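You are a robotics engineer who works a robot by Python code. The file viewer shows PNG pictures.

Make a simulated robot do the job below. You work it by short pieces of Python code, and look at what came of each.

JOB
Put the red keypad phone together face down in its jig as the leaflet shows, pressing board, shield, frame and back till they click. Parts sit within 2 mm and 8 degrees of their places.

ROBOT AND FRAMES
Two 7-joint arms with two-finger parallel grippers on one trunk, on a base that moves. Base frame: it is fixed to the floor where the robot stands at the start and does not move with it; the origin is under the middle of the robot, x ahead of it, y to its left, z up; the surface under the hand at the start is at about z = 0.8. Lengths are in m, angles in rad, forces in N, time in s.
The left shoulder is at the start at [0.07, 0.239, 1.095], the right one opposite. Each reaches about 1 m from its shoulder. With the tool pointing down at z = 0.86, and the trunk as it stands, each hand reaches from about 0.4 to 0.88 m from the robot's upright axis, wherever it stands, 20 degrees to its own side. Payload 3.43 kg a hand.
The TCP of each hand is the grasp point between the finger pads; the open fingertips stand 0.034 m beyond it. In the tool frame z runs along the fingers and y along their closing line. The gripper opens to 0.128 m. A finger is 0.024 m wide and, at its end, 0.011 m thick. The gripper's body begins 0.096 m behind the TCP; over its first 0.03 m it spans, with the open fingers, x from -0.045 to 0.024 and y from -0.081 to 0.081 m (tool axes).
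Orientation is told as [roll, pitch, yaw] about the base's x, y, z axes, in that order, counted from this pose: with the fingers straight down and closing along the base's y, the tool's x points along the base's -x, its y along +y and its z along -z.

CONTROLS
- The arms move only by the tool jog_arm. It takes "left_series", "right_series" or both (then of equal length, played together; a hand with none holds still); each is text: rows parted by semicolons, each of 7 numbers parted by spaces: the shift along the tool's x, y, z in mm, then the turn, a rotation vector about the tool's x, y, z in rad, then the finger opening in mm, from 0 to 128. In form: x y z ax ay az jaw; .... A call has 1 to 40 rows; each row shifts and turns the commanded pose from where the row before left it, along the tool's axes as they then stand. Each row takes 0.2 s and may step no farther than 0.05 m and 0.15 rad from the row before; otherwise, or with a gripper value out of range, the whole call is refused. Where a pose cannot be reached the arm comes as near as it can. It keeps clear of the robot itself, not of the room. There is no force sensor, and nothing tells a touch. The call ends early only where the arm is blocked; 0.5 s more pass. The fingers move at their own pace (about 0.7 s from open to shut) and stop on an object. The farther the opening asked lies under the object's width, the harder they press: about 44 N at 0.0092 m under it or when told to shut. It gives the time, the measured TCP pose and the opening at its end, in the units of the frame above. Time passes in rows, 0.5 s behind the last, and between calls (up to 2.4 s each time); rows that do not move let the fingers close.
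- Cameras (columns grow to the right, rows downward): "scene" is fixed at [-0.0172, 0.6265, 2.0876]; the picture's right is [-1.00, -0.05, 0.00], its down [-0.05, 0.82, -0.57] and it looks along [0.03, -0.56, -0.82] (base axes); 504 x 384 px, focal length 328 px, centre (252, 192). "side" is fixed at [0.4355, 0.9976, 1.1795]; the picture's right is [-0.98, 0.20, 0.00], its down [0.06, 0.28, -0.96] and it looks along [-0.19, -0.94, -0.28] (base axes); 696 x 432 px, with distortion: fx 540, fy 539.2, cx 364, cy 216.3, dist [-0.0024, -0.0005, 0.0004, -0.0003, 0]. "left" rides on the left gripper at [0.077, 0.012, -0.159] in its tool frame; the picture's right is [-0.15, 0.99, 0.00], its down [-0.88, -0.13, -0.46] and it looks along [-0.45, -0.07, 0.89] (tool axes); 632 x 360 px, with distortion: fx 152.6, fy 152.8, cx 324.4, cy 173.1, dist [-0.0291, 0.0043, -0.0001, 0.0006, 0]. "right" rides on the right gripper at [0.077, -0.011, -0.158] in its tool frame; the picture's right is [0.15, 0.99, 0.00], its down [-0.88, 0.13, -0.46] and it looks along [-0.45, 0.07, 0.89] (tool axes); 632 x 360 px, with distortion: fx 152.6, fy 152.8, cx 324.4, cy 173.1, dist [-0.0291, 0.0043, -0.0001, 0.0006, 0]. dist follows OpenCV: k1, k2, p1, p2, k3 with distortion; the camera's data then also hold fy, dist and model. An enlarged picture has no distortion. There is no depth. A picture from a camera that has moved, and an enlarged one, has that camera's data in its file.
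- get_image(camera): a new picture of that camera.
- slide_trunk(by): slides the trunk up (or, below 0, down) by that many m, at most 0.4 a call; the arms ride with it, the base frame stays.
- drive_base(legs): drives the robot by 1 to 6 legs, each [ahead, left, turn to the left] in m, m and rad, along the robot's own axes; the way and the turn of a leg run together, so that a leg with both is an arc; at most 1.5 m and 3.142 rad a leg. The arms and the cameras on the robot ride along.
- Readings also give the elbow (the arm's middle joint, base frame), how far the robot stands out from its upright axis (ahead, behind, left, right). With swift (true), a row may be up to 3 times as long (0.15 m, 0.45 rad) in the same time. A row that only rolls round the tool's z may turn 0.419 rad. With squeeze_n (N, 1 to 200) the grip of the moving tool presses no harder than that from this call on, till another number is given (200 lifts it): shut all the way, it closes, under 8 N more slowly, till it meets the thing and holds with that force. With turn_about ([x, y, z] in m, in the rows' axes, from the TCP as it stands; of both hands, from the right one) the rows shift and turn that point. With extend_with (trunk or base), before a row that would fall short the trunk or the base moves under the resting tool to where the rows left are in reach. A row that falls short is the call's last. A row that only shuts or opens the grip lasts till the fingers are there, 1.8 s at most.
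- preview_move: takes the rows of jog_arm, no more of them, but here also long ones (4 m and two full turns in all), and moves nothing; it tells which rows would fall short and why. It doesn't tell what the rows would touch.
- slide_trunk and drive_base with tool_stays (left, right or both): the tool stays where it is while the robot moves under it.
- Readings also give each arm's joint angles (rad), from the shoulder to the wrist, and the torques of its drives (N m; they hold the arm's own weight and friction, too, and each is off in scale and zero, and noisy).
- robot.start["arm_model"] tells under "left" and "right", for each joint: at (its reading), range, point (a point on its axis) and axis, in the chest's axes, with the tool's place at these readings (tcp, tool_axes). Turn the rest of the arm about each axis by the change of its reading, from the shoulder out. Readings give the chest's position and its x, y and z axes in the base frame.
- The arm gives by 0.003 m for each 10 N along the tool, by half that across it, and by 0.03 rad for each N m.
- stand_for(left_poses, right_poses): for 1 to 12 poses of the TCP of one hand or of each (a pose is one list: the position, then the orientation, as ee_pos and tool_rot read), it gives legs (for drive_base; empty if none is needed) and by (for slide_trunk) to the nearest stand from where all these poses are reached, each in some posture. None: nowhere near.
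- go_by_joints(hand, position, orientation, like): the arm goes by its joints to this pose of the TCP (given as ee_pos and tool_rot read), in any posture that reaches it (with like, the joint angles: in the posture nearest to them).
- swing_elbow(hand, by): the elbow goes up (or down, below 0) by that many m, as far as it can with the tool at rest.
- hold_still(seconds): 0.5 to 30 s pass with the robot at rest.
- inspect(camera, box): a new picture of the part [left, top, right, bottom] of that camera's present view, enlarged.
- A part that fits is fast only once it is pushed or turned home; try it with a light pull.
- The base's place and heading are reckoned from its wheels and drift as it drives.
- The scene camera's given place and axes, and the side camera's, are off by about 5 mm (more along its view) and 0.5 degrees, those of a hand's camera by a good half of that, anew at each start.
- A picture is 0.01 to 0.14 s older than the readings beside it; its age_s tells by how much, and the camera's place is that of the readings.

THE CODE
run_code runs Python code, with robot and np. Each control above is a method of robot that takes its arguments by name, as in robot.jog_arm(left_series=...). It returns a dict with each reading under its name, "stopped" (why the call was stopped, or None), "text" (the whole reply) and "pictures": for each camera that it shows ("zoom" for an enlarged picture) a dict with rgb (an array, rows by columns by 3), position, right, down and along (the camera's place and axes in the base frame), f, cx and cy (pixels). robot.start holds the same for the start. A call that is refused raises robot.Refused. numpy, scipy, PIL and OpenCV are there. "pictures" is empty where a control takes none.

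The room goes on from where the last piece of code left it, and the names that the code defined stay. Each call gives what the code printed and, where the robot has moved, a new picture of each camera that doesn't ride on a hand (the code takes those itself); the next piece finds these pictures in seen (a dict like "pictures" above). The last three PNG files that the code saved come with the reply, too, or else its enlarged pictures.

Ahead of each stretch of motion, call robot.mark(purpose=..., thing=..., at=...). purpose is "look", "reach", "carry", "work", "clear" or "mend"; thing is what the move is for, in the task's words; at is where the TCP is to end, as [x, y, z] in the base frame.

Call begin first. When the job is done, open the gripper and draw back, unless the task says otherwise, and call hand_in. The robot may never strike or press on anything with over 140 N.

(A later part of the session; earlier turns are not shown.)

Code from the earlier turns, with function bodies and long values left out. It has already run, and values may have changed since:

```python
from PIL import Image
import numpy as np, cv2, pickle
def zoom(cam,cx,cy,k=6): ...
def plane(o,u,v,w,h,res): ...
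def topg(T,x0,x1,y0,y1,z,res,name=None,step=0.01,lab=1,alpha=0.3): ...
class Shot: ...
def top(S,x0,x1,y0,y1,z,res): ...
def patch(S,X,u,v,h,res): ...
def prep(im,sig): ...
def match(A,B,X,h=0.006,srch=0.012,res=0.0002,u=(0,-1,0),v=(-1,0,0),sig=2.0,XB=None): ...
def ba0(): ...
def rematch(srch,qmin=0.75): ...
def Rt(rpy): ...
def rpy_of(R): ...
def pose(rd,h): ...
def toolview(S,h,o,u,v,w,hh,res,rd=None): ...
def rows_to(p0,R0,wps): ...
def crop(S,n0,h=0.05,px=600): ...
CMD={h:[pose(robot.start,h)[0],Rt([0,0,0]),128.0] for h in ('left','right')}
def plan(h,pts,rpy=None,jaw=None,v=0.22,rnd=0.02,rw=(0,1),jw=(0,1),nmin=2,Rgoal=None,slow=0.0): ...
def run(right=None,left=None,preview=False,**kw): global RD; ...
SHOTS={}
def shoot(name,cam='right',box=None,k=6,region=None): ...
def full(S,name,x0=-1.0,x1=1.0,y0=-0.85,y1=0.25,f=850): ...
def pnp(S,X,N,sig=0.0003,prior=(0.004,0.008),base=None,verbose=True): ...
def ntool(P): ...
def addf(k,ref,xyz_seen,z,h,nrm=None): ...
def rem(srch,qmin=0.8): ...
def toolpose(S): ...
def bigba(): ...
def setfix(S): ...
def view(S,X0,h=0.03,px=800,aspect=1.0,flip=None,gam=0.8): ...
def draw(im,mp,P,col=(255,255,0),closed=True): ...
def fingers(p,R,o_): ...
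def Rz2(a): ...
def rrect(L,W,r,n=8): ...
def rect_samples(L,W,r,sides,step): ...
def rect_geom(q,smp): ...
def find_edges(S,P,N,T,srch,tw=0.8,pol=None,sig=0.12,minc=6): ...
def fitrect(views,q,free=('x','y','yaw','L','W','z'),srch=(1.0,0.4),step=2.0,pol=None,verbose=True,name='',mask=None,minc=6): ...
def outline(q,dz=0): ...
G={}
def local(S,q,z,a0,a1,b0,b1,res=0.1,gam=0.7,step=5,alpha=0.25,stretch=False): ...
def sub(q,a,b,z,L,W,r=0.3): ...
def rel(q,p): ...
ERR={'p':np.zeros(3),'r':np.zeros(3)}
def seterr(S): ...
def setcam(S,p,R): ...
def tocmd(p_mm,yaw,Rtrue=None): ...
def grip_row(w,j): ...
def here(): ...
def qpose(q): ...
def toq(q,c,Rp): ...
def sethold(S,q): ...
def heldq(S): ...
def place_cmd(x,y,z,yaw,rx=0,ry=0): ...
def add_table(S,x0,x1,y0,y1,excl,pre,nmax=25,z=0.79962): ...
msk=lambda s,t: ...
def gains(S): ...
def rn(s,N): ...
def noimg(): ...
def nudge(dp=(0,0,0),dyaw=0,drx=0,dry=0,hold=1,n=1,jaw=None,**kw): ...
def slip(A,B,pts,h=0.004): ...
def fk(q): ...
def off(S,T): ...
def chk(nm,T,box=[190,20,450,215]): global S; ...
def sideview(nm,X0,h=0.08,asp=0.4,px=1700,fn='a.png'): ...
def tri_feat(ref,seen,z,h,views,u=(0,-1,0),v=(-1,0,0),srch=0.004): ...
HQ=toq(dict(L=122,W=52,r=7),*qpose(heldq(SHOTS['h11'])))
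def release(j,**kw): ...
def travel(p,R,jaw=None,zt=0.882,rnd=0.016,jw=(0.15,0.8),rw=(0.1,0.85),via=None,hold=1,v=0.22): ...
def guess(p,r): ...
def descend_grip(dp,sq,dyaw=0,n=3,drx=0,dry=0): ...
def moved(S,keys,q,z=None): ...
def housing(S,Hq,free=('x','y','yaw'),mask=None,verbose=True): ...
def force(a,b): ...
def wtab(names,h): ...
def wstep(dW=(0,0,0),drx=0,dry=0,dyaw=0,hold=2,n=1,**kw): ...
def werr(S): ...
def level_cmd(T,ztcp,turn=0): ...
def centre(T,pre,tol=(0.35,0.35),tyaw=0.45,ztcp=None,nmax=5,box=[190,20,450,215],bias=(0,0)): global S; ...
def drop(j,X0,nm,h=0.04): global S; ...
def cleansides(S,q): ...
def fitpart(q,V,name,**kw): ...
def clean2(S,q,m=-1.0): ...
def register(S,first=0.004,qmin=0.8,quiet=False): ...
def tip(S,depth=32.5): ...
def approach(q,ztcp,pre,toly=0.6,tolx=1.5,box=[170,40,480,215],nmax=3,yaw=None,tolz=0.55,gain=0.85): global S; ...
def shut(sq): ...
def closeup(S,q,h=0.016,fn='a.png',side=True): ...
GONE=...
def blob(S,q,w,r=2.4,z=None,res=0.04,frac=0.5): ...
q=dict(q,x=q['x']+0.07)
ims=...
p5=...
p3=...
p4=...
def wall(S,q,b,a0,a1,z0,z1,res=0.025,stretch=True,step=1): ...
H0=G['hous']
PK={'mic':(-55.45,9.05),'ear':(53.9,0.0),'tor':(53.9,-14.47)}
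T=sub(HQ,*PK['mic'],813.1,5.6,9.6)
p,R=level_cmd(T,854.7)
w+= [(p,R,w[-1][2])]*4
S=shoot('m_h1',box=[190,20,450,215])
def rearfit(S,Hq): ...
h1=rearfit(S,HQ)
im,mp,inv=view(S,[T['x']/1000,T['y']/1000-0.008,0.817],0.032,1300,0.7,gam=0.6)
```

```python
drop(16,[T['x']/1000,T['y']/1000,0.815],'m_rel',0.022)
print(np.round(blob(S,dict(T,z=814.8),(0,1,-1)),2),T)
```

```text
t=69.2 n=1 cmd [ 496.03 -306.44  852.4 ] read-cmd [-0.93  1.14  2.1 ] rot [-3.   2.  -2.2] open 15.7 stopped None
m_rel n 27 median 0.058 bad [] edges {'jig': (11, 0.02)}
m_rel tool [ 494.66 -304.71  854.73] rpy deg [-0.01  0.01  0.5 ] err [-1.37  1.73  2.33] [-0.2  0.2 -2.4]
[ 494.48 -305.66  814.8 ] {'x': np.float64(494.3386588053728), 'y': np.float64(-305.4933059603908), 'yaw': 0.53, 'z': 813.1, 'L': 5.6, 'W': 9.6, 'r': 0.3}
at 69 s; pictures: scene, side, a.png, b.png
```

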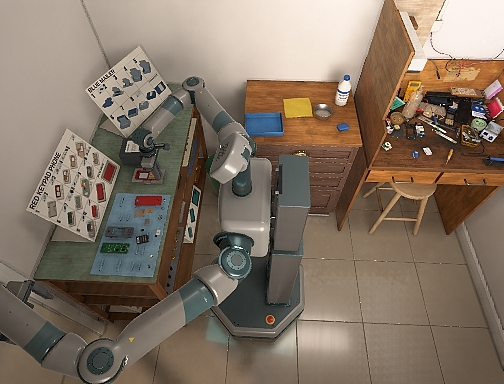

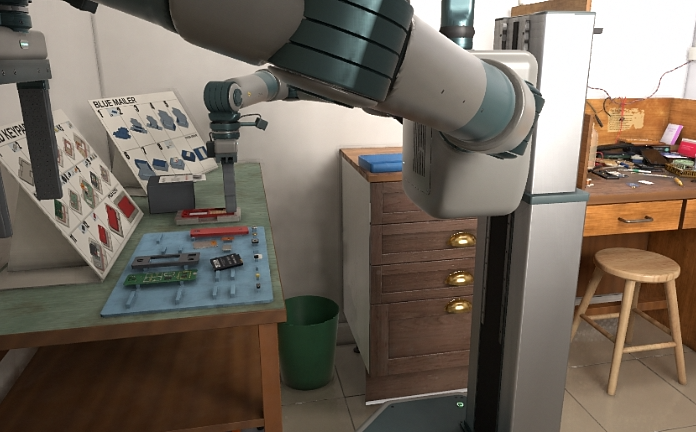

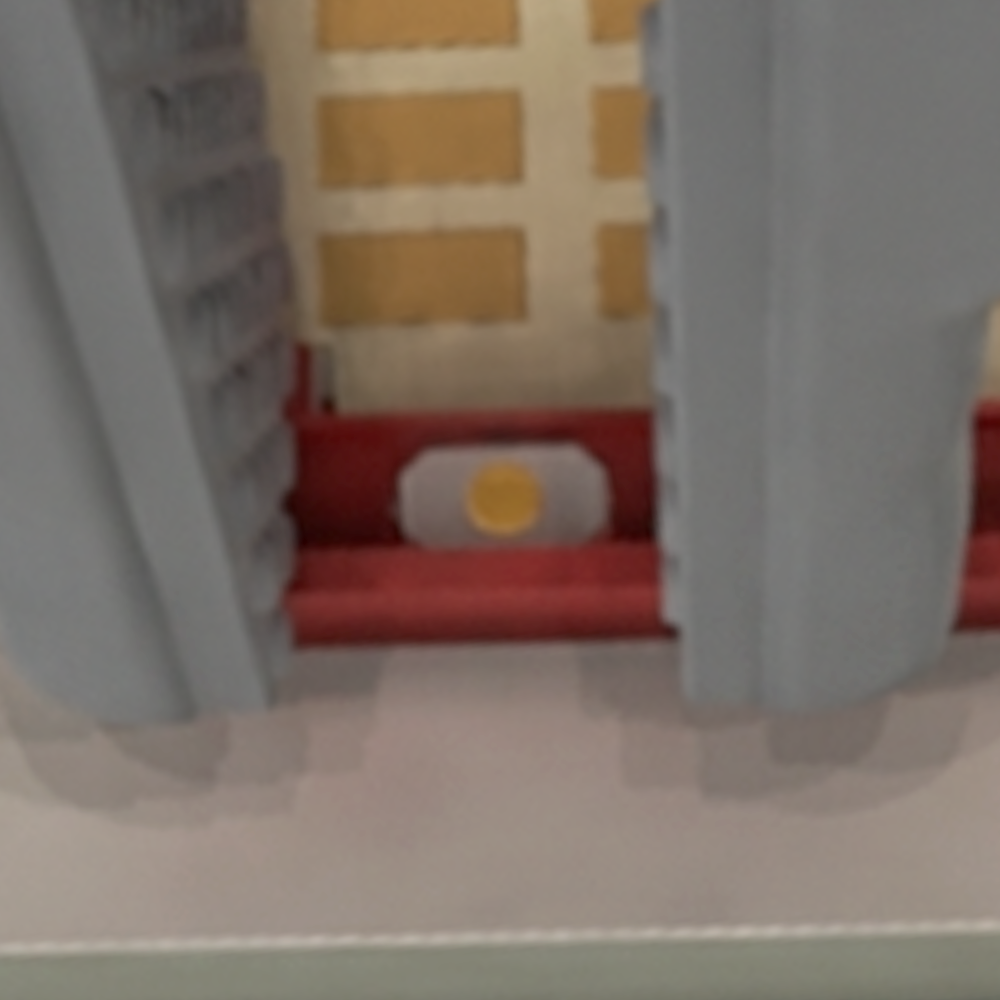

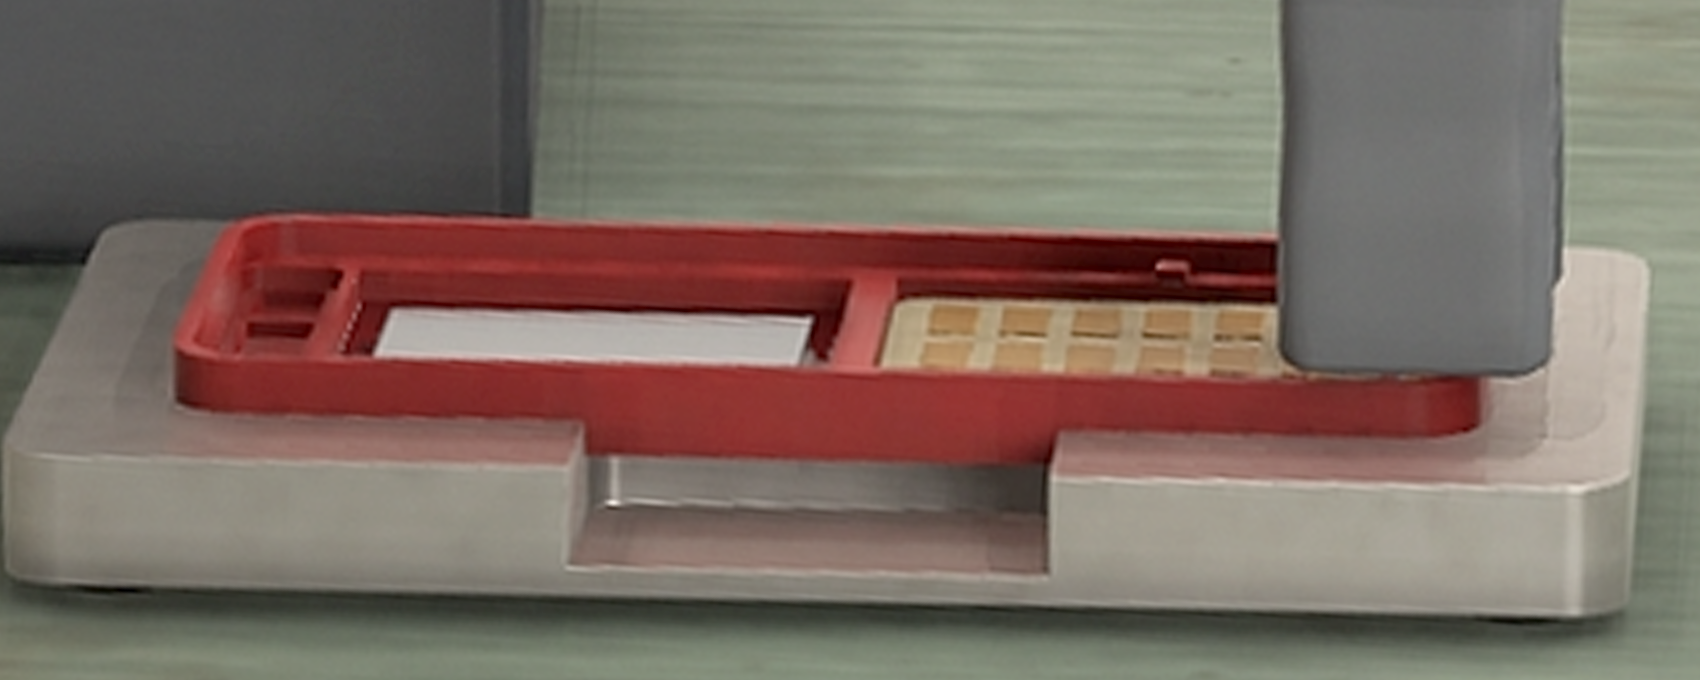

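```python
def goto_pick(q,ztcp,yaw,jaw,mu,nm,zt=0.876,clear=5,box=[170,40,480,215],rot=(-2,0,1),**kw):
    global S
    guess(mu,rot); p,R=tocmd([q['x'],q['y'],ztcp+clear],yaw)
    w=travel(p+[0,0,0.003],R,jaw=jaw,zt=zt,hold=1,**kw); w+=[(p,R,w[-1][2])]*4
    run(right=w); S=shoot(nm,box=box); register(S)
robot.mark(purpose='reach',thing='torch LED',at=[0.440,0.1019,0.8466])
goto_pick(G['tor'],846.5,0.5,16,[-0.1,1.1,2.0],'t_hov')
ref=blob(S,G['tor'],(0,0,1),r=2.3); print(ref,blob(SHOTS['l_hov'],G['tor'],(0,0,1),r=2.3))
if approach(G['tor'],846.5,'t_a'):
    shut(4); GONE|={'tor'}
    S=shoot('t_grip',box=[170,40,480,215]); register(S,0.002)
    d=blob(S,G['tor'],(0,0,1),r=2.3)-ref; print(d)
    q=dict(G['tor'],x=G['tor']['x']+d[0],y=G['tor']['y']+d[1]); sethold(S,q); closeup(S,q,side=False)
```

```text
t=73.8 n=19 cmd [440.1  100.76 849.5 ] read-cmd [-0.1   0.74  1.7 ] rot [-7.   2.  -0.7] open 15.7 stopped None
t_hov n 18 median 0.066 bad [] edges {'pw': (6, 0.27), 'rk1': (2, 0.28), 'rk2': (2, 0.24), 'mat': (9, 0.02)}
t_hov tool [440.56 102.55 850.75] rpy deg [-0.12  0.    0.46] err [0.45 1.79 1.25] [-4.2  0.   0.4]
[440.137  101.7973 814.2922] [440.0311 101.7865 814.2922]
   to go (tool x,y) [ 0.56 -0.61] z -4.25 yaw 0.00
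t=75.1 n=6 cmd [440.11 100.24 845.25] read-cmd [-1.91  2.46  1.35] rot [-7.   2.   1.3] open 15.7 stopped None
t_a0 n 17 median 0.057 bad [] edges {'pw': (5, 0.22), 'rk1': (1, 0.04), 'rk2': (3, 0.17), 'mat': (9, 0.01)}
t_a0 tool [439.58 101.96 846.82] rpy deg [-0.12 -0.02  0.47] err [-0.52  1.71  1.57] [-4.1 -0.3  0.5]
   to go (tool x,y) [-0.41 -0.03] z -0.32 yaw 0.00
t=76.1 n=1 cmd [440.11 100.24 845.25] read-cmd [-1.61  0.86  1.85] rot [ 1.   4.  -1.7] open 6.8 stopped None
t_grip n 16 median 0.057 bad [] edges {'pw': (4, 0.27), 'rk1': (4, 0.06), 'rk2': (8, 0.1), 'mat': (9, 0.03)}
t_grip tool [439.84 101.12 847.  ] rpy deg [0.18 0.1  0.45] err [-0.27  0.87  1.75] [1.1 1.8 0.2]
[ 1.1375 -0.9476  0.    ]
in hand [-1.36 -0.31 32.71] [-0.18 -0.1   0.05]
at 76 s; pictures: scene, side, a.png
```

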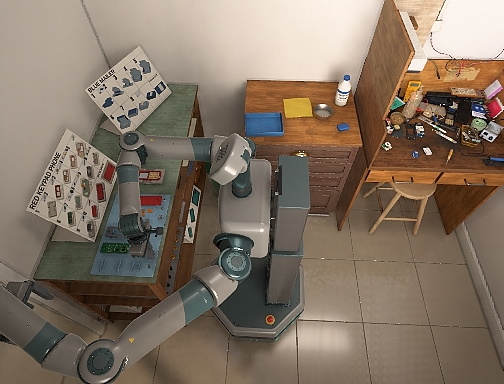

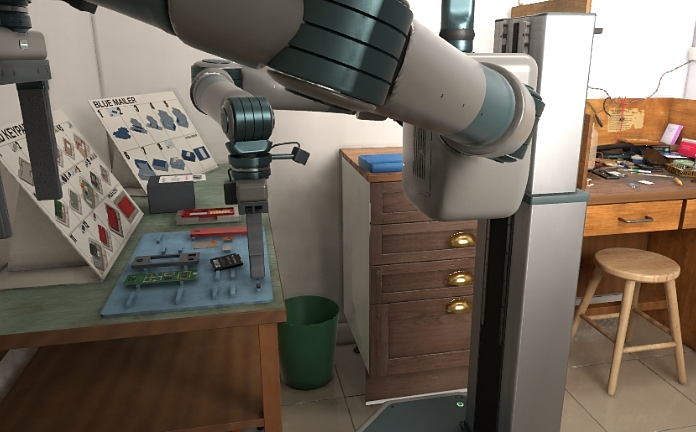

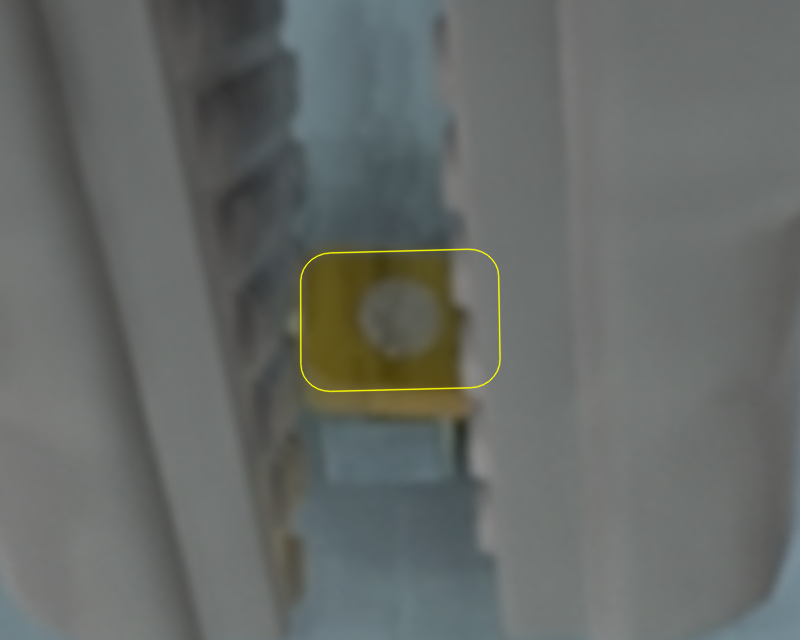

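```python
robot.mark(purpose='mend',thing='torch LED',at=[0.440,0.101,0.847])
release(13)
S=shoot('t_open',box=[170,40,480,215]); register(S,0.002)
d=blob(S,dict(G['tor'],x=G['tor']['x']+0.5,y=G['tor']['y']-0.8),(0,0,1),r=2.3)-ref; print(d)
q=dict(G['tor'],x=G['tor']['x']+d[0],y=G['tor']['y']+d[1]); closeup(S,q,side=False)
```

```text
t=76.8 n=1 cmd [440.11 100.24 845.25] read-cmd [-1.51  1.46  1.35] rot [ 0.  -1.  -1.7] open 13.1 stopped None
t_open n 16 median 0.060 bad [] edges {'pw': (5, 0.25), 'rk1': (1, 0.14), 'rk2': (4, 0.05), 'mat': (9, 0.02)}
t_open tool [439.22 101.97 847.13] rpy deg [ 0.18 -0.32  0.45] err [-0.89  1.73  1.88] [ 1.2 -5.6  0.2]
[-0.0333  0.0975  0.    ]
at 77 s; pictures: scene, side, a.png
```

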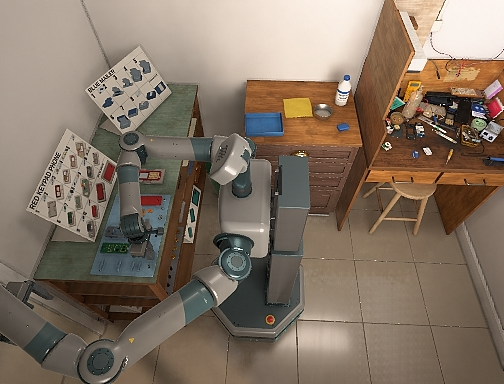

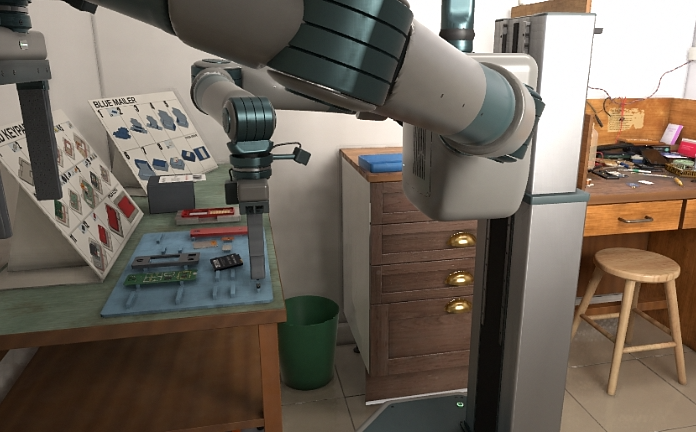

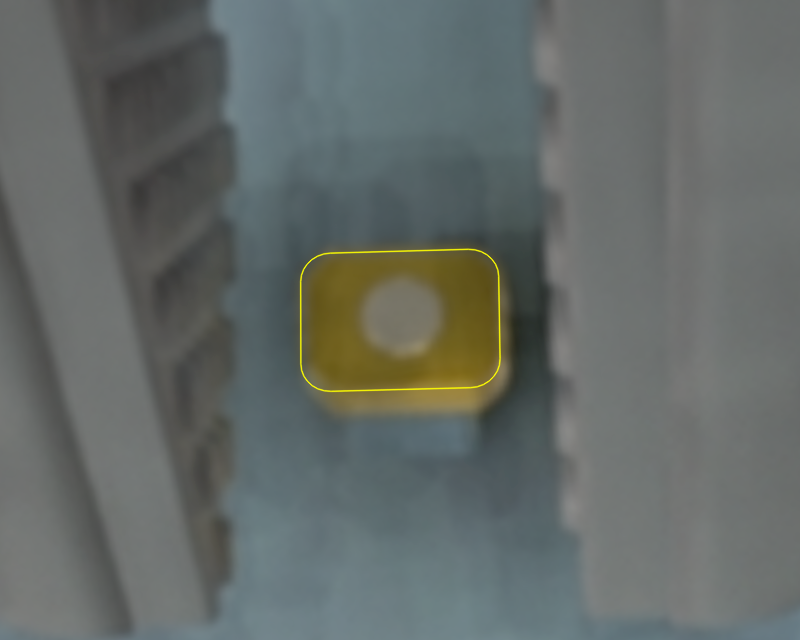

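```python
shut(1.5)
S=shoot('t_grip2',box=[170,40,480,215]); register(S,0.002)
d=blob(S,G['tor'],(0,0,1),r=2.3)-ref; print(d)
q=dict(G['tor'],x=G['tor']['x']+d[0],y=G['tor']['y']+d[1]); sethold(S,q); closeup(S,q,side=False)
```

```text
t=77.5 n=1 cmd [440.11 100.24 845.25] read-cmd [-1.41  1.16  1.45] rot [-1.   3.  -1.7] open 6.9 stopped None
t_grip2 n 16 median 0.062 bad [] edges {'pw': (5, 0.21), 'rk1': (4, 0.06), 'rk2': (5, 0.09), 'mat': (9, 0.03)}
t_grip2 tool [439.44 101.41 847.31] rpy deg [ 0.05 -0.08  0.43] err [-0.67  1.16  2.06] [-1.1 -1.4 -0.2]
[-0.0127 -0.5113  0.    ]
in hand [-0.5  -0.09 33.02] [-0.05  0.08  0.07]
at 78 s; pictures: scene, side, a.png
```

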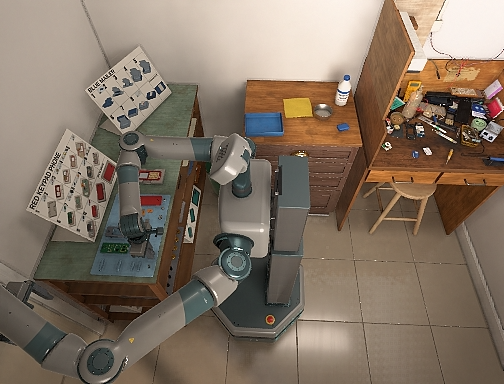

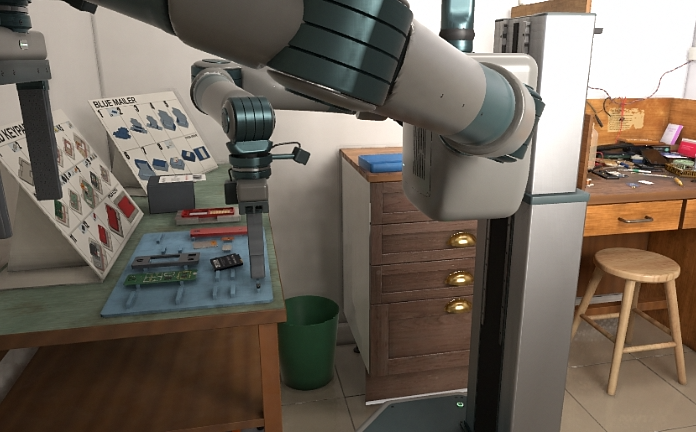

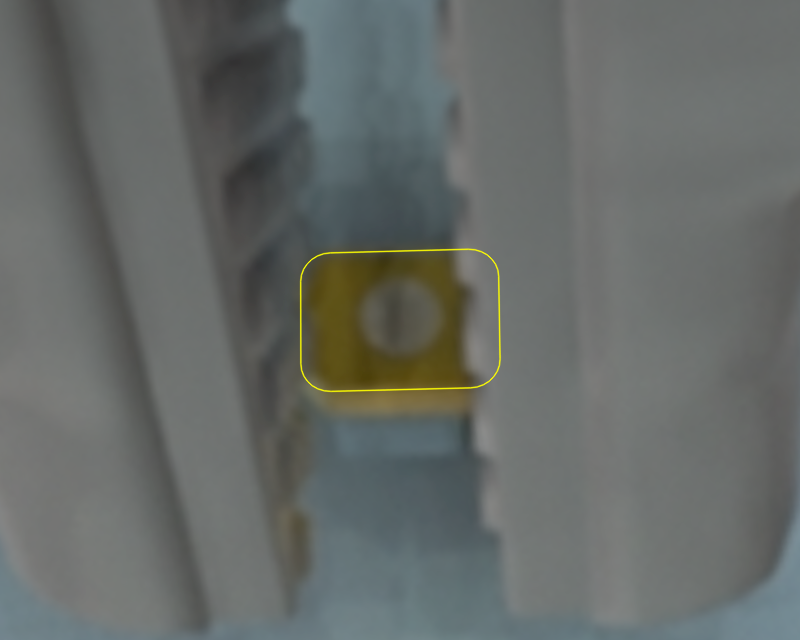

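```python
def carry(T,ztcp,nm,thing,mu=(-1.5,0.9,2.3),rot=(0,0,-2),zt=0.876,box=[190,20,450,215],**kw):
    global S
    robot.mark(purpose='carry',thing=thing,at=[T['x']/1000,T['y']/1000,ztcp/1000])
    guess(mu,rot); p,R=level_cmd(T,ztcp)
    w=travel(p+[0,0,0.003],R,zt=zt,hold=1,**kw); w+=[(p,R,w[-1][2])]*4
    run(right=w); S=shoot(nm,box=box); register(S)
def show(S,T,h1=None,h=0.032,fn='a.png',gam=0.6):
    im,mp,inv=view(S,[T['x']/1000,T['y']/1000,0.817],h,1300,0.8,gam=gam)
    if h1: draw(im,mp,outline(h1))
    draw(im,mp,outline(heldq(S)),(0,255,255)); draw(im,mp,outline(T),(0,255,0)); Image.fromarray(im).save(fn)
HQ.update(x=549.85,y=-313.98,yaw=0.56)
T=sub(HQ,*PK['tor'],813.1,6.6,8.6)
carry(T,854.7,'t_h1','torch LED')
h1,xb=housing(S,HQ); e=off(S,T); print(np.round(blob(S,heldq(S),(0,0,1),r=2.3)-[heldq(S)[k] for k in 'xyz'],2))
show(S,T,h1)
X,n=tri_feat('m_rel',(494.48,-305.66,814.8),814.8,2.2,['t_h1'],srch=0.002); print('mic dot',X,n)
im,mp,inv=view(S,[0.497,-0.31,0.815],0.03,1000,0.5,gam=0.7); Image.fromarray(im).save('b.png')
```

```text
t=82.1 n=20 cmd [ 604.88 -328.74  852.4 ] read-cmd [0.02 0.54 1.9 ] rot [ 2.   3.  -4.6] open 6.9 stopped None
t_h1 n 15 median 0.063 bad [] edges {'jig': (44, 0.03), 'rb': (18, 0.02), 'mat': (9, 0.01)}
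t_h1 tool [ 603.61 -328.79  853.91] rpy deg [ 0.15 -0.06  0.44] err [-1.27 -0.05  1.51] [ 2.7 -0.9 -2.9]
housing L=122.07 W=52.10 r=7.00 x=549.65 y=-314.02 z=818.85 rx=0.00 ry=0.00 yaw=0.44  | t_h1 F9:+0.01 L54:-0.01 R43:+0.14
   x from the inner back edge 549.80
   offset a 0.25 b -0.86 z 820.89 yaw -0.05 tilt 0.10 0.03
[-0.01  0.04  0.  ]
mic dot [ 494.4893 -305.5866  814.8299] 2
at 82 s; pictures: scene, side, a.png, b.png
```

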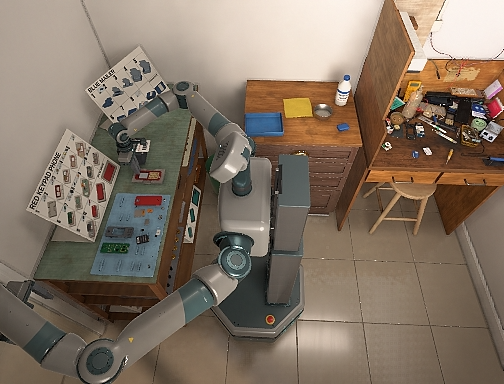

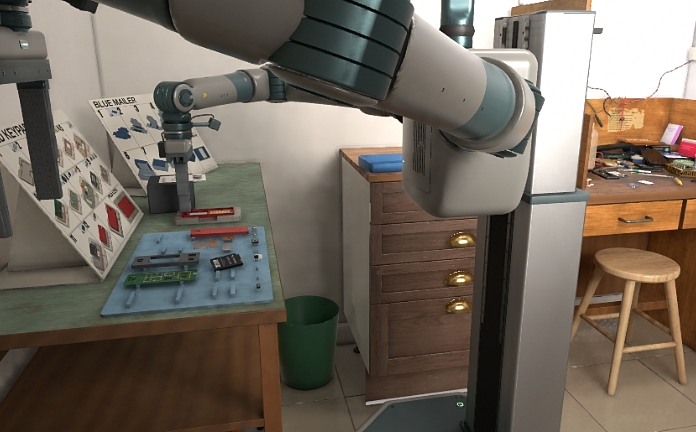

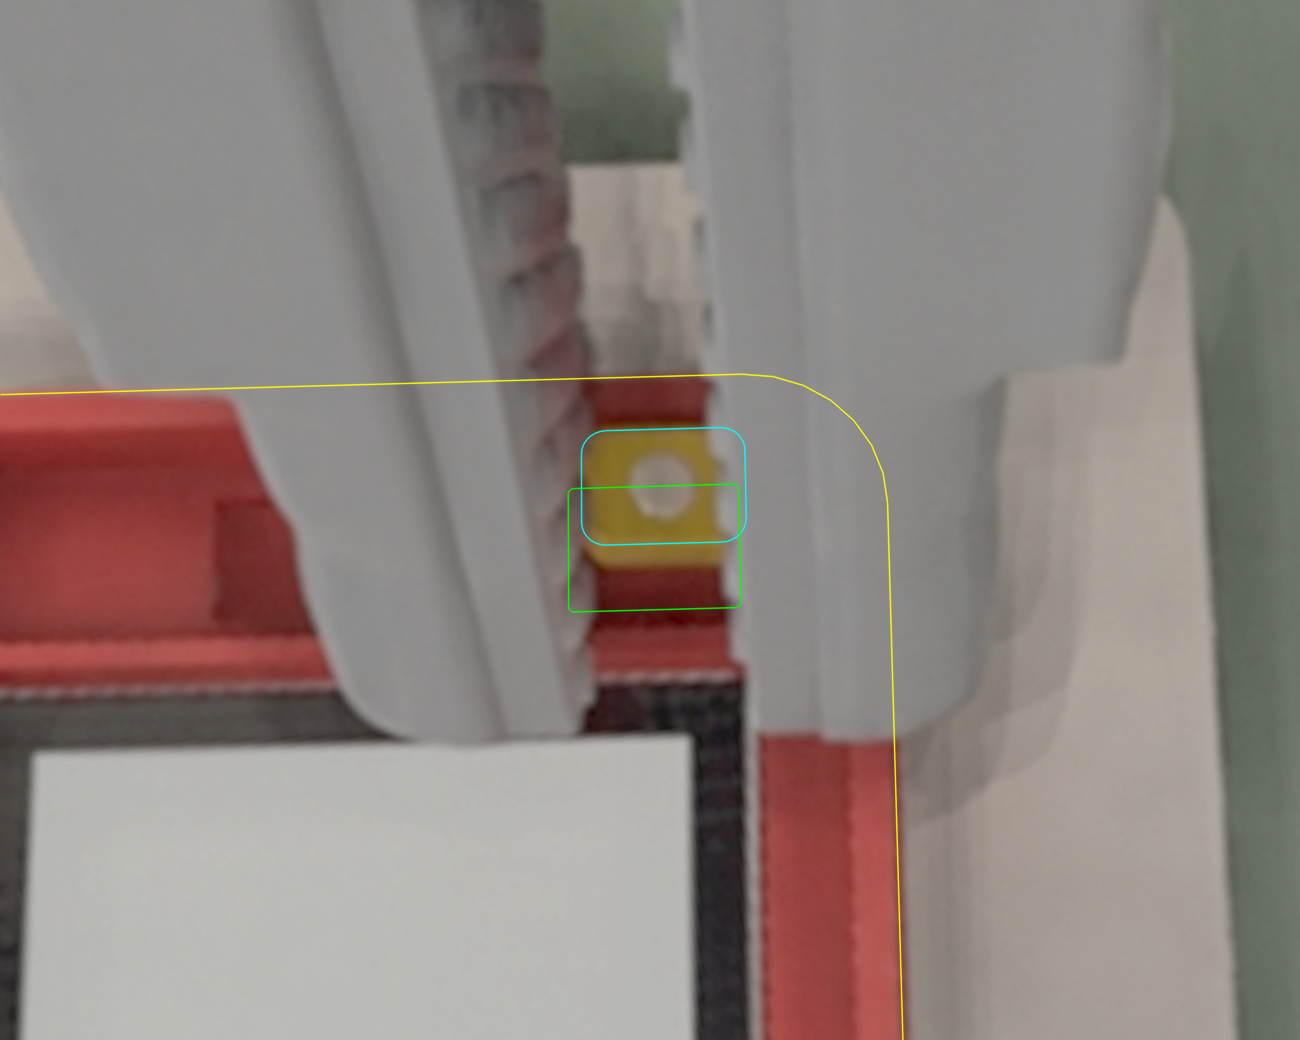

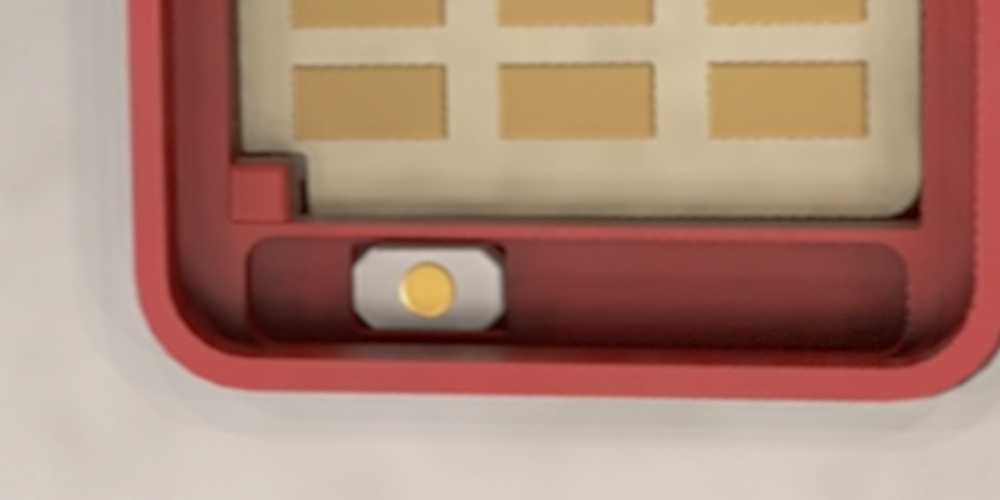

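```python
HQ.update(x=549.74,y=-313.98,yaw=0.55); T=sub(HQ,*PK['tor'],813.1,6.6,8.6); off(S,T)
r=nudge((-0.2,0.8,0.3),hold=4); e=chk('t_h2',T); noimg()
```

```text
offset a 0.36 b -0.85 z 820.89 yaw -0.04 tilt 0.10 0.03
t=83.2 n=5 cmd [ 604.68 -327.94  852.7 ] read-cmd [-0.68  0.64  2.8 ] rot [ 2.   3.  -4.6] open 6.9 stopped None
t_h2 n 15 median 0.066 bad [] edges {'jig': (45, 0.03), 'rb': (18, 0.01), 'mat': (9, 0.01)}
t_h2 tool [ 603.5  -327.1   854.63] rpy deg [ 0.17 -0.06  0.43] err [-1.19  0.84  1.93] [ 2.9 -1.1 -3.1]
   cmd rpy [0.    0.    0.609] [1.663, 0.918, -1.702, 1.782, -1.531, 1.499, -2.29]
   offset a 0.27 b 0.84 z 821.62 yaw -0.05 tilt 0.12 0.02
at 83 s; pictures: scene, side, _.png
```

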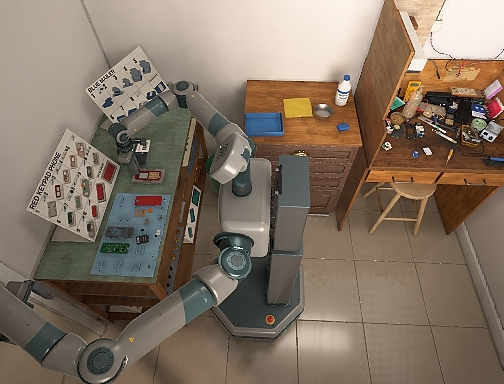

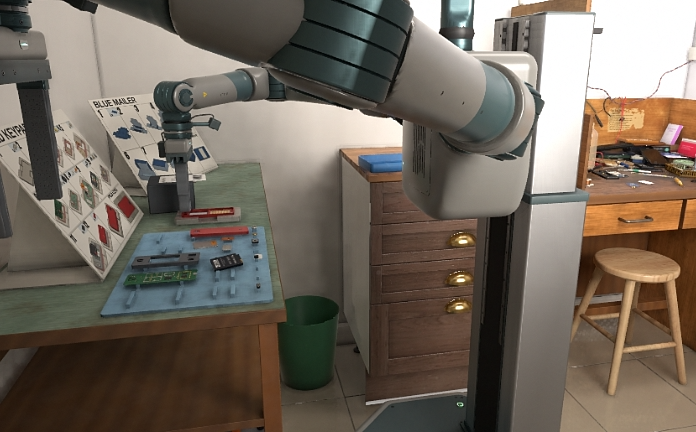

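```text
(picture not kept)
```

```python
r=nudge((0,-0.85,0),hold=4); e=chk('t_h3',T)
if abs(e[0])<0.32 and abs(e[1])<0.3: drop(14,[T['x']/1000,T['y']/1000,0.815],'t_rel',0.022)
else: noimg()
```

```text
t=84.3 n=5 cmd [ 604.68 -328.79  852.7 ] read-cmd [-0.28  1.19  1.7 ] rot [ 2.   3.  -4.6] open 6.9 stopped None
t_h3 n 15 median 0.044 bad [] edges {'jig': (45, 0.03), 'rb': (18, 0.03), 'mat': (9, 0.03)}
t_h3 tool [ 603.4  -328.04  855.09] rpy deg [ 0.17 -0.06  0.44] err [-1.28  0.74  2.39] [ 2.9 -1.  -2.9]
   cmd rpy [0.    0.    0.609] [1.663, 0.92, -1.703, 1.78, -1.529, 1.499, -2.293]
   offset a 0.16 b -0.11 z 822.07 yaw -0.04 tilt 0.11 0.02
t=84.9 n=1 cmd [ 604.68 -328.79  852.7 ] read-cmd [-0.38  1.19  1.7 ] rot [ 2.   5.  -4.6] open 13.9 stopped None
t_rel n 16 median 0.074 bad ['t2'] edges {'jig': (45, 0.03), 'rb': (18, 0.02), 'mat': (9, 0.01)}
t_rel tool [ 603.37 -328.07  855.16] rpy deg [0.17 0.02 0.44] err [-1.32  0.72  2.46] [ 3.   0.3 -2.9]
at 85 s; pictures: scene, side, a.png, b.png
```

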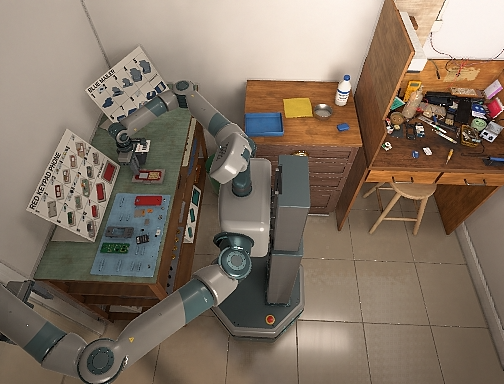

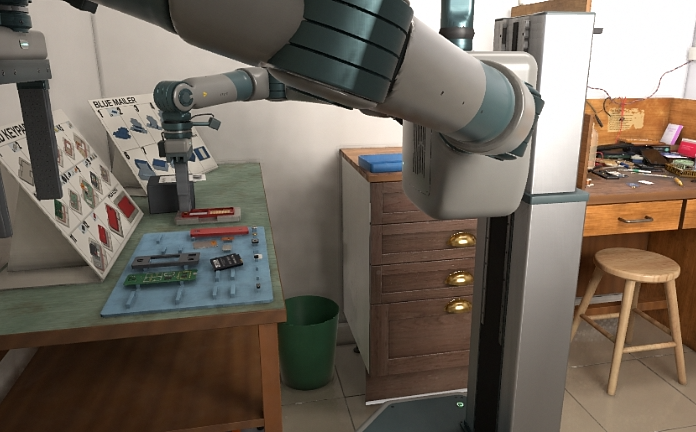

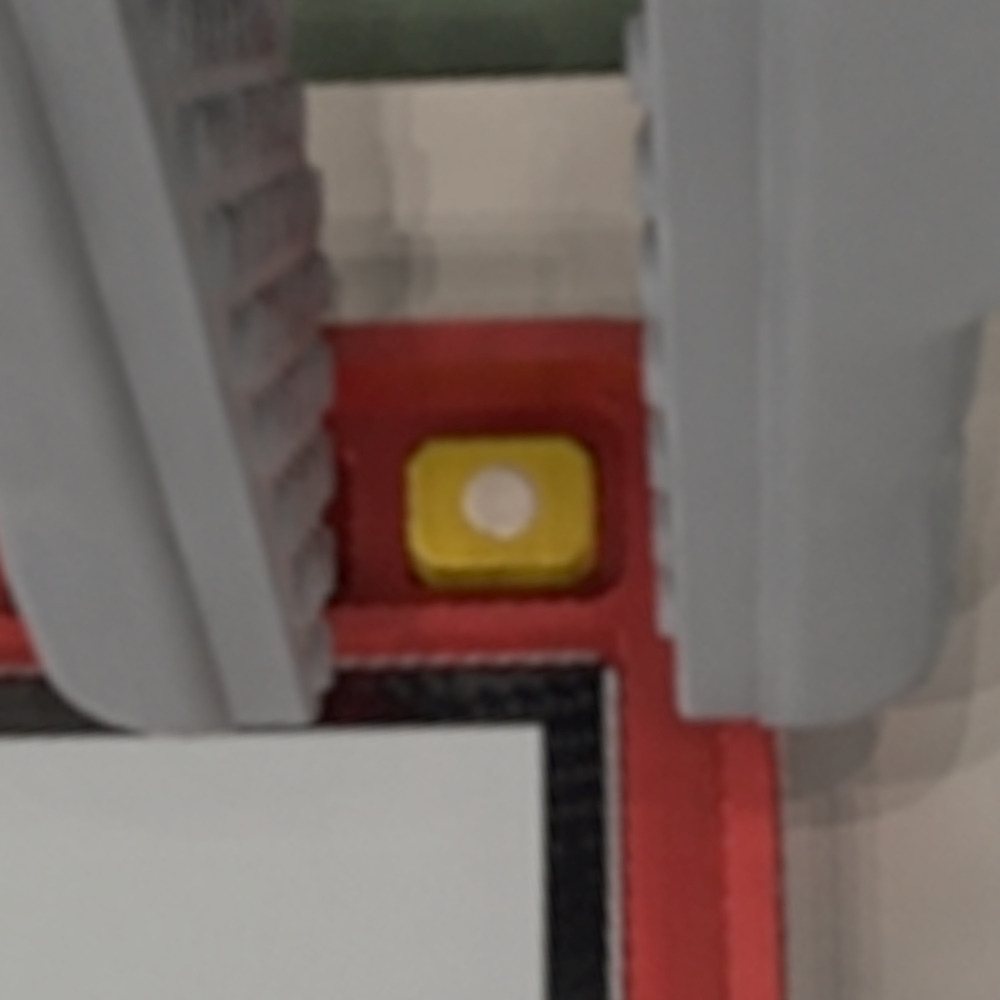

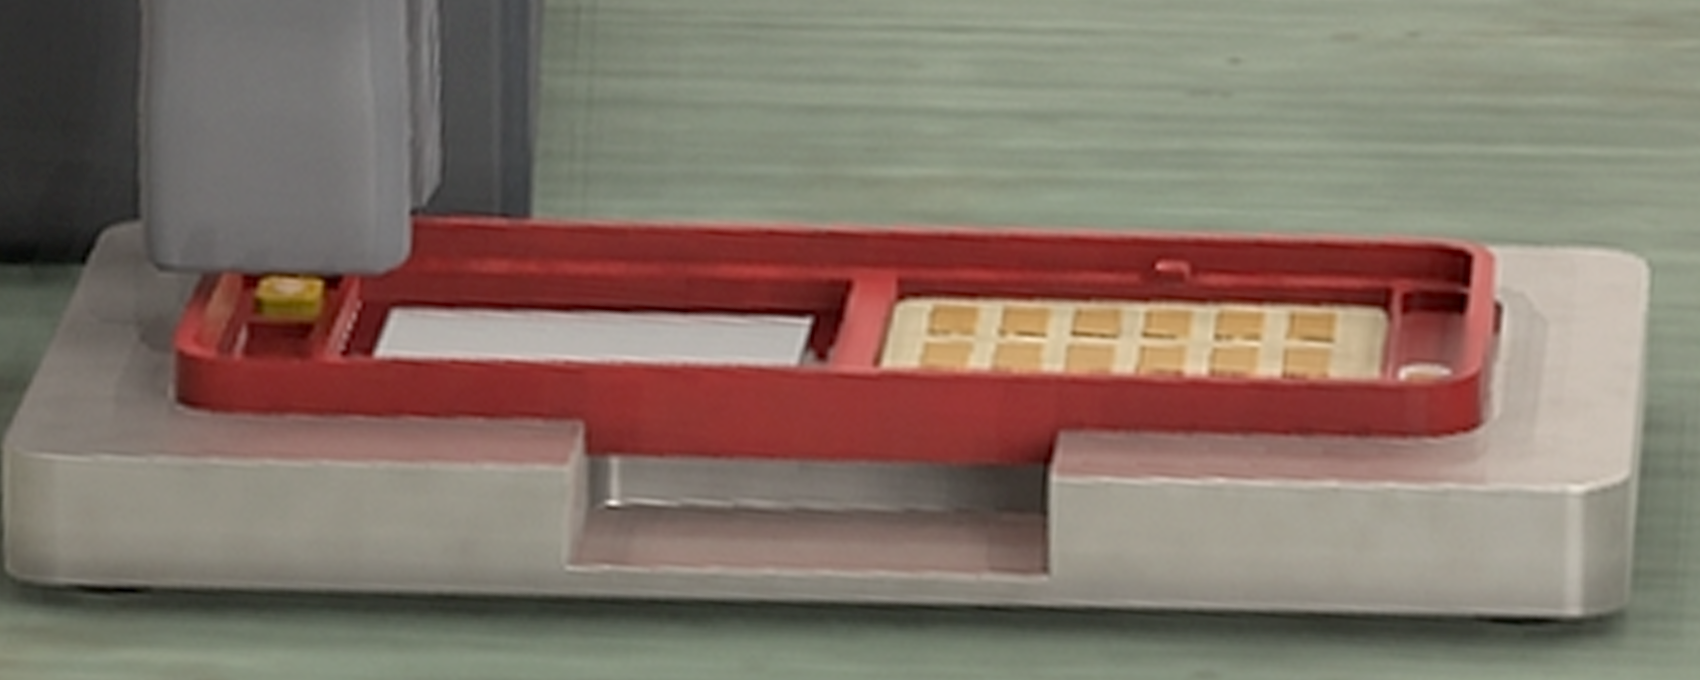

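```python
b=blob(S,dict(T,z=814.6),(0,0,1),r=2.3); print(b,T['x'],T['y'])
q=dict(G['tor'],x=b[0]-0.05,y=b[1],z=814.55,yaw=0.5); im,mp,inv=view(SHOTS['sd'],b/1000,0.010,600,0.6); draw(im,mp,outline(q)); Image.fromarray(im).save('c.png')
MU={'v':np.zeros(3)}
def guess(p,r): ERR['p']=np.array(p)/1000; ERR['r']=np.array(r)/1000; MU['v']=np.array(p,float)
def relax(k=0.6):
    """the share of the present error that goes away with the next step"""
    d=k*(MU['v']-ERR['p']*1000); d[2]*=0.7; return d
def approach(q,ztcp,pre,toly=0.6,tolx=1.5,box=[170,40,480,215],nmax=3,yaw=None,tolz=0.55):
    global S
    for i in range(nmax+1):
        c,z=tip(S); R=toolpose(S)[1]; d=np.array([q['x']-c[0],q['y']-c[1],0]); dt=R.T@d; dz=ztcp-z
        dyaw=0 if yaw is None else (yaw-np.degrees(rpy_of(R))[2]+180)%360-180
        print('   to go (tool x,y)',np.round(dt[:2],2),'z %.2f yaw %.2f'%(dz,dyaw))
        if abs(dt[1])<=toly and abs(dt[0])<=tolx and abs(dz)<=tolz: return True
        if i==nmax: return False
        rl=relax(0.6 if i==0 else 0.3)
        if i==0: d=d-rl; dz-=rl[2]
        else: d=R@(R.T@(d-rl)*np.array([abs(dt[0])>tolx*0.8,abs(dt[1])>toly*0.8,0])); dz=dz if abs(dz)>tolz else 0
        n=3 if abs(dz)>3 else 1; p,Rc,j=CMD['right']; w=[]
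        for a in (0.5-0.5*np.cos(np.pi*np.arange(1,n+1)/n)):
            b=min(1,a*2); w.append((p+np.array([d[0]*b,d[1]*b,dz*a])/1000,Rz2(np.radians(dyaw*b if abs(dyaw)>0.5 else 0))@Rc,j))
        run(right=w+[w[-1]]*3); S=shoot(f'{pre}{i}',box=box); register(S,0.003)
robot.mark(purpose='reach',thing='earpiece',at=[0.4397,0.1477,0.8464])
goto_pick(G['ear'],846.4,0.5,21,[-0.3,1.4,1.8],'e_hov')
ref=blob(S,G['ear'],(1,1,1),r=7.0,frac=0.75); print(ref)
full(S,'b.png',-1.0,1.0,-0.9,0.3,600)
```

```text
[ 603.7912 -327.8868  814.6   ] 603.7764165589326 -327.93193841261876
t=90.1 n=22 cmd [440.04 146.3  849.6 ] read-cmd [1.86 2.   0.7 ] rot [-5.   3.  -2.7] open 20.6 stopped None
e_hov n 13 median 0.048 bad [] edges {'pw': (6, 0.2), 'rk1': (13, 0.04), 'rk2': (13, 0.05), 'mat': (2, 0.02)}
e_hov tool [440.75 148.99 850.57] rpy deg [-0.14  0.02  0.3 ] err [0.71 2.68 0.97] [-4.5  0.3 -2.5]
[436.9593 147.8793 814.1408]
at 90 s; pictures: scene, side, c.png, b.png
```

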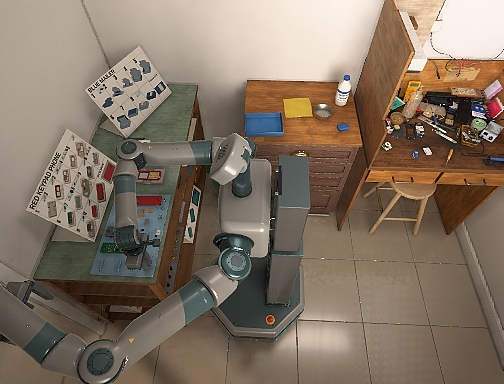

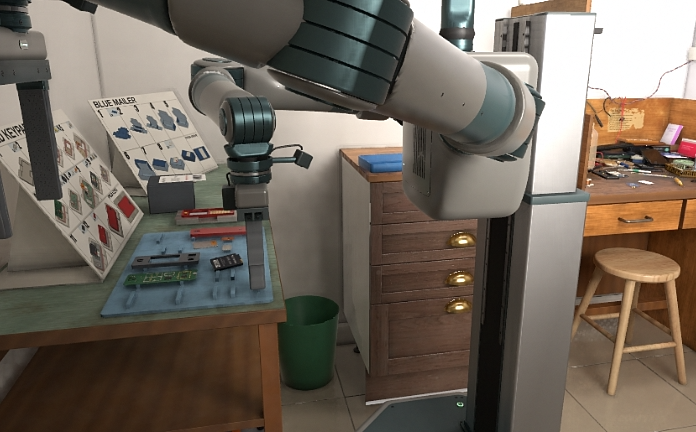

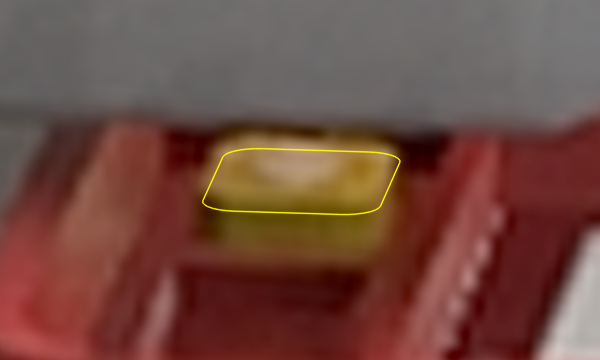

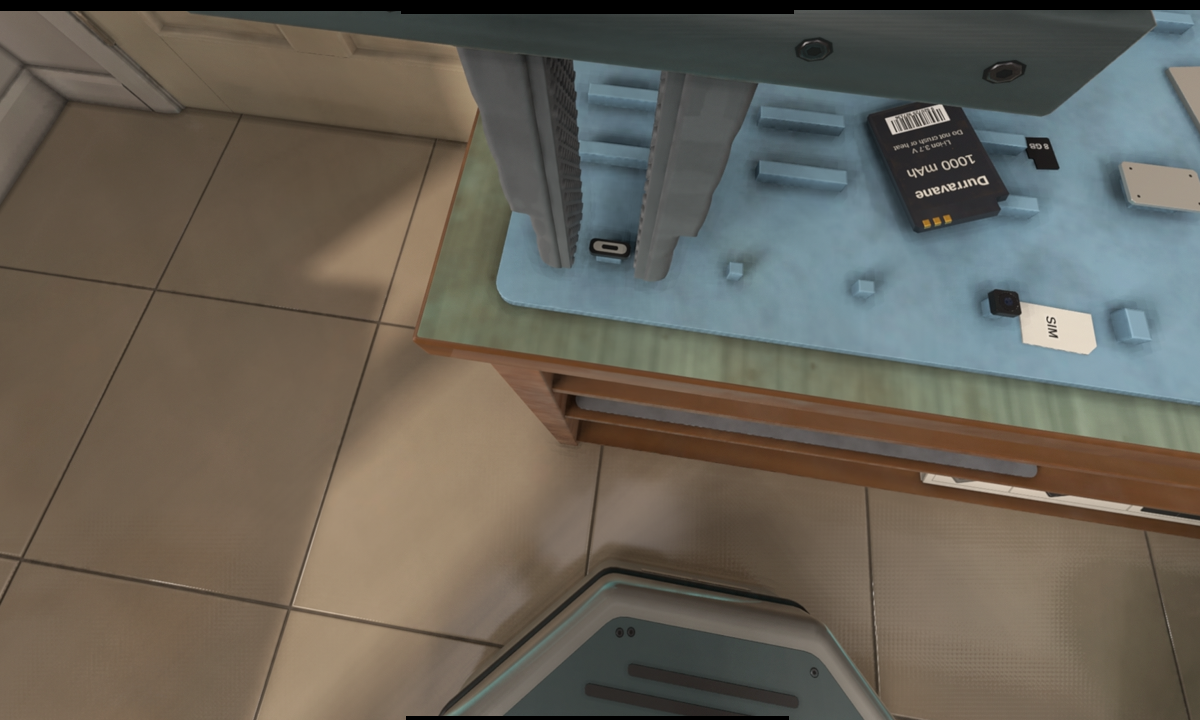

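```python
def slot(S,q): return fitrect([(S,'FBLR')],dict(q,L=1.6,W=5.8,r=0.3,z=q['z']+0.15),free=('x','y'),pol=(1,1,1),srch=(0.7,0.4),step=0.6,verbose=False)
s0=slot(S,G['ear']); print(rel(G['ear'],s0))
if approach(G['ear'],846.4,'e_a'):
    shut(1.5); GONE|={'ear'}
    S=shoot('e_grip',box=[170,40,480,215]); register(S,0.002)
    p,R=toolpose(S); c,_=tip(S); s1=slot(S,dict(G['ear'],y=c[1])); print(rel(s0,s1))
    q=dict(G['ear'],x=G['ear']['x']+s1['x']-s0['x'],y=G['ear']['y']+s1['y']-s0['y']); sethold(S,q); closeup(S,q,side=False)
```

```text
[ 0.01 -0.    0.15  0.    1.6   5.8 ]
   to go (tool x,y) [ 1.01 -1.2 ] z -4.17 yaw 0.00
t=91.4 n=6 cmd [439.64 145.87 845.08] read-cmd [-0.04  0.83  2.12] rot [-5.   3.  -2.7] open 20.6 stopped None
e_a0 n 12 median 0.073 bad [] edges {'pw': (5, 0.17), 'rk1': (13, 0.03), 'rk2': (13, 0.06), 'mat': (3, 0.02)}
e_a0 tool [440.71 147.3  846.84] rpy deg [-0.15  0.01  0.29] err [1.07 1.43 1.76] [-4.7  0.2 -2.7]
   to go (tool x,y) [0.96 0.5 ] z -0.44 yaw 0.00
t=93.1 n=1 cmd [439.64 145.87 845.08] read-cmd [-0.44  0.83  2.32] rot [-2.  -1.  -3.7] open 14.4 stopped None
e_grip n 11 median 0.068 bad [] edges {'pw': (5, 0.2), 'rk1': (13, 0.06), 'rk2': (13, 0.06), 'mat': (3, 0.04)}
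e_grip tool [440.24 147.32 846.99] rpy deg [ 0.11 -0.21  0.34] err [0.6  1.45 1.91] [-0.1 -3.7 -1.8]
[ 0.47 -0.46  0.    0.    1.6   5.8 ]
in hand [ 0.16 -0.14 32.85] [-0.11  0.21  0.16]
at 93 s; pictures: scene, side, a.png
```

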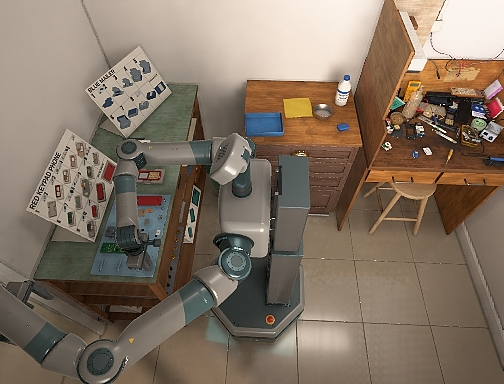

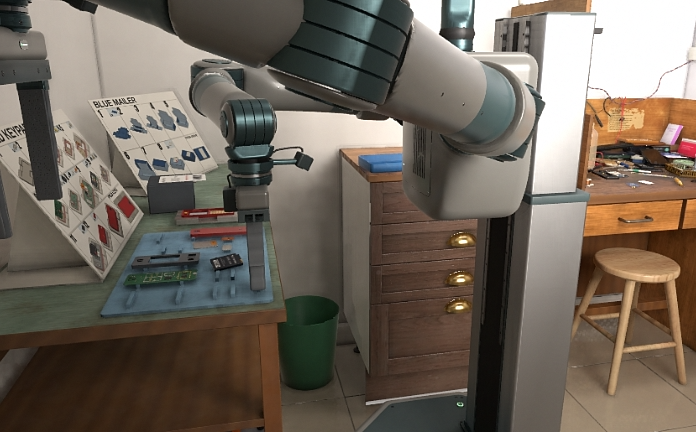

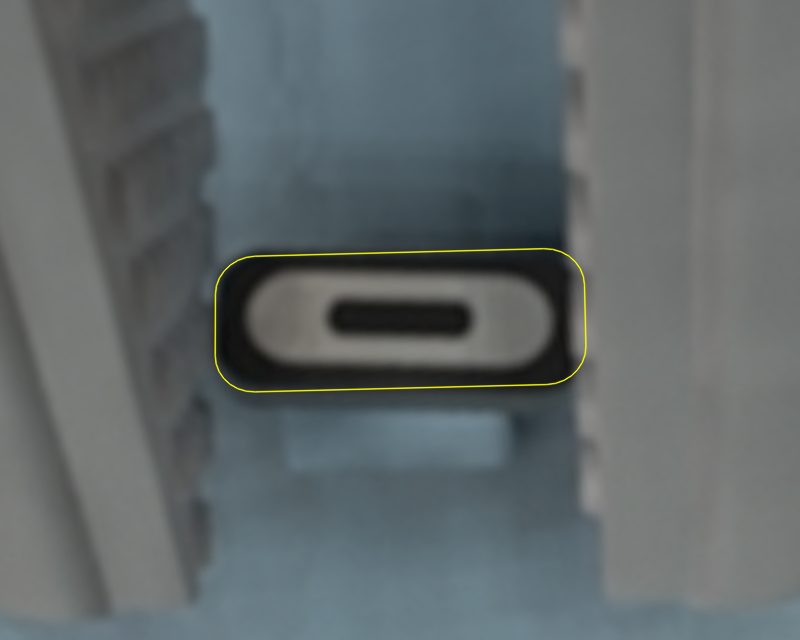

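```python
import inspect as _i
closeup(S,G['ear'])
```

```text
at 93 s; pictures: a.png
```

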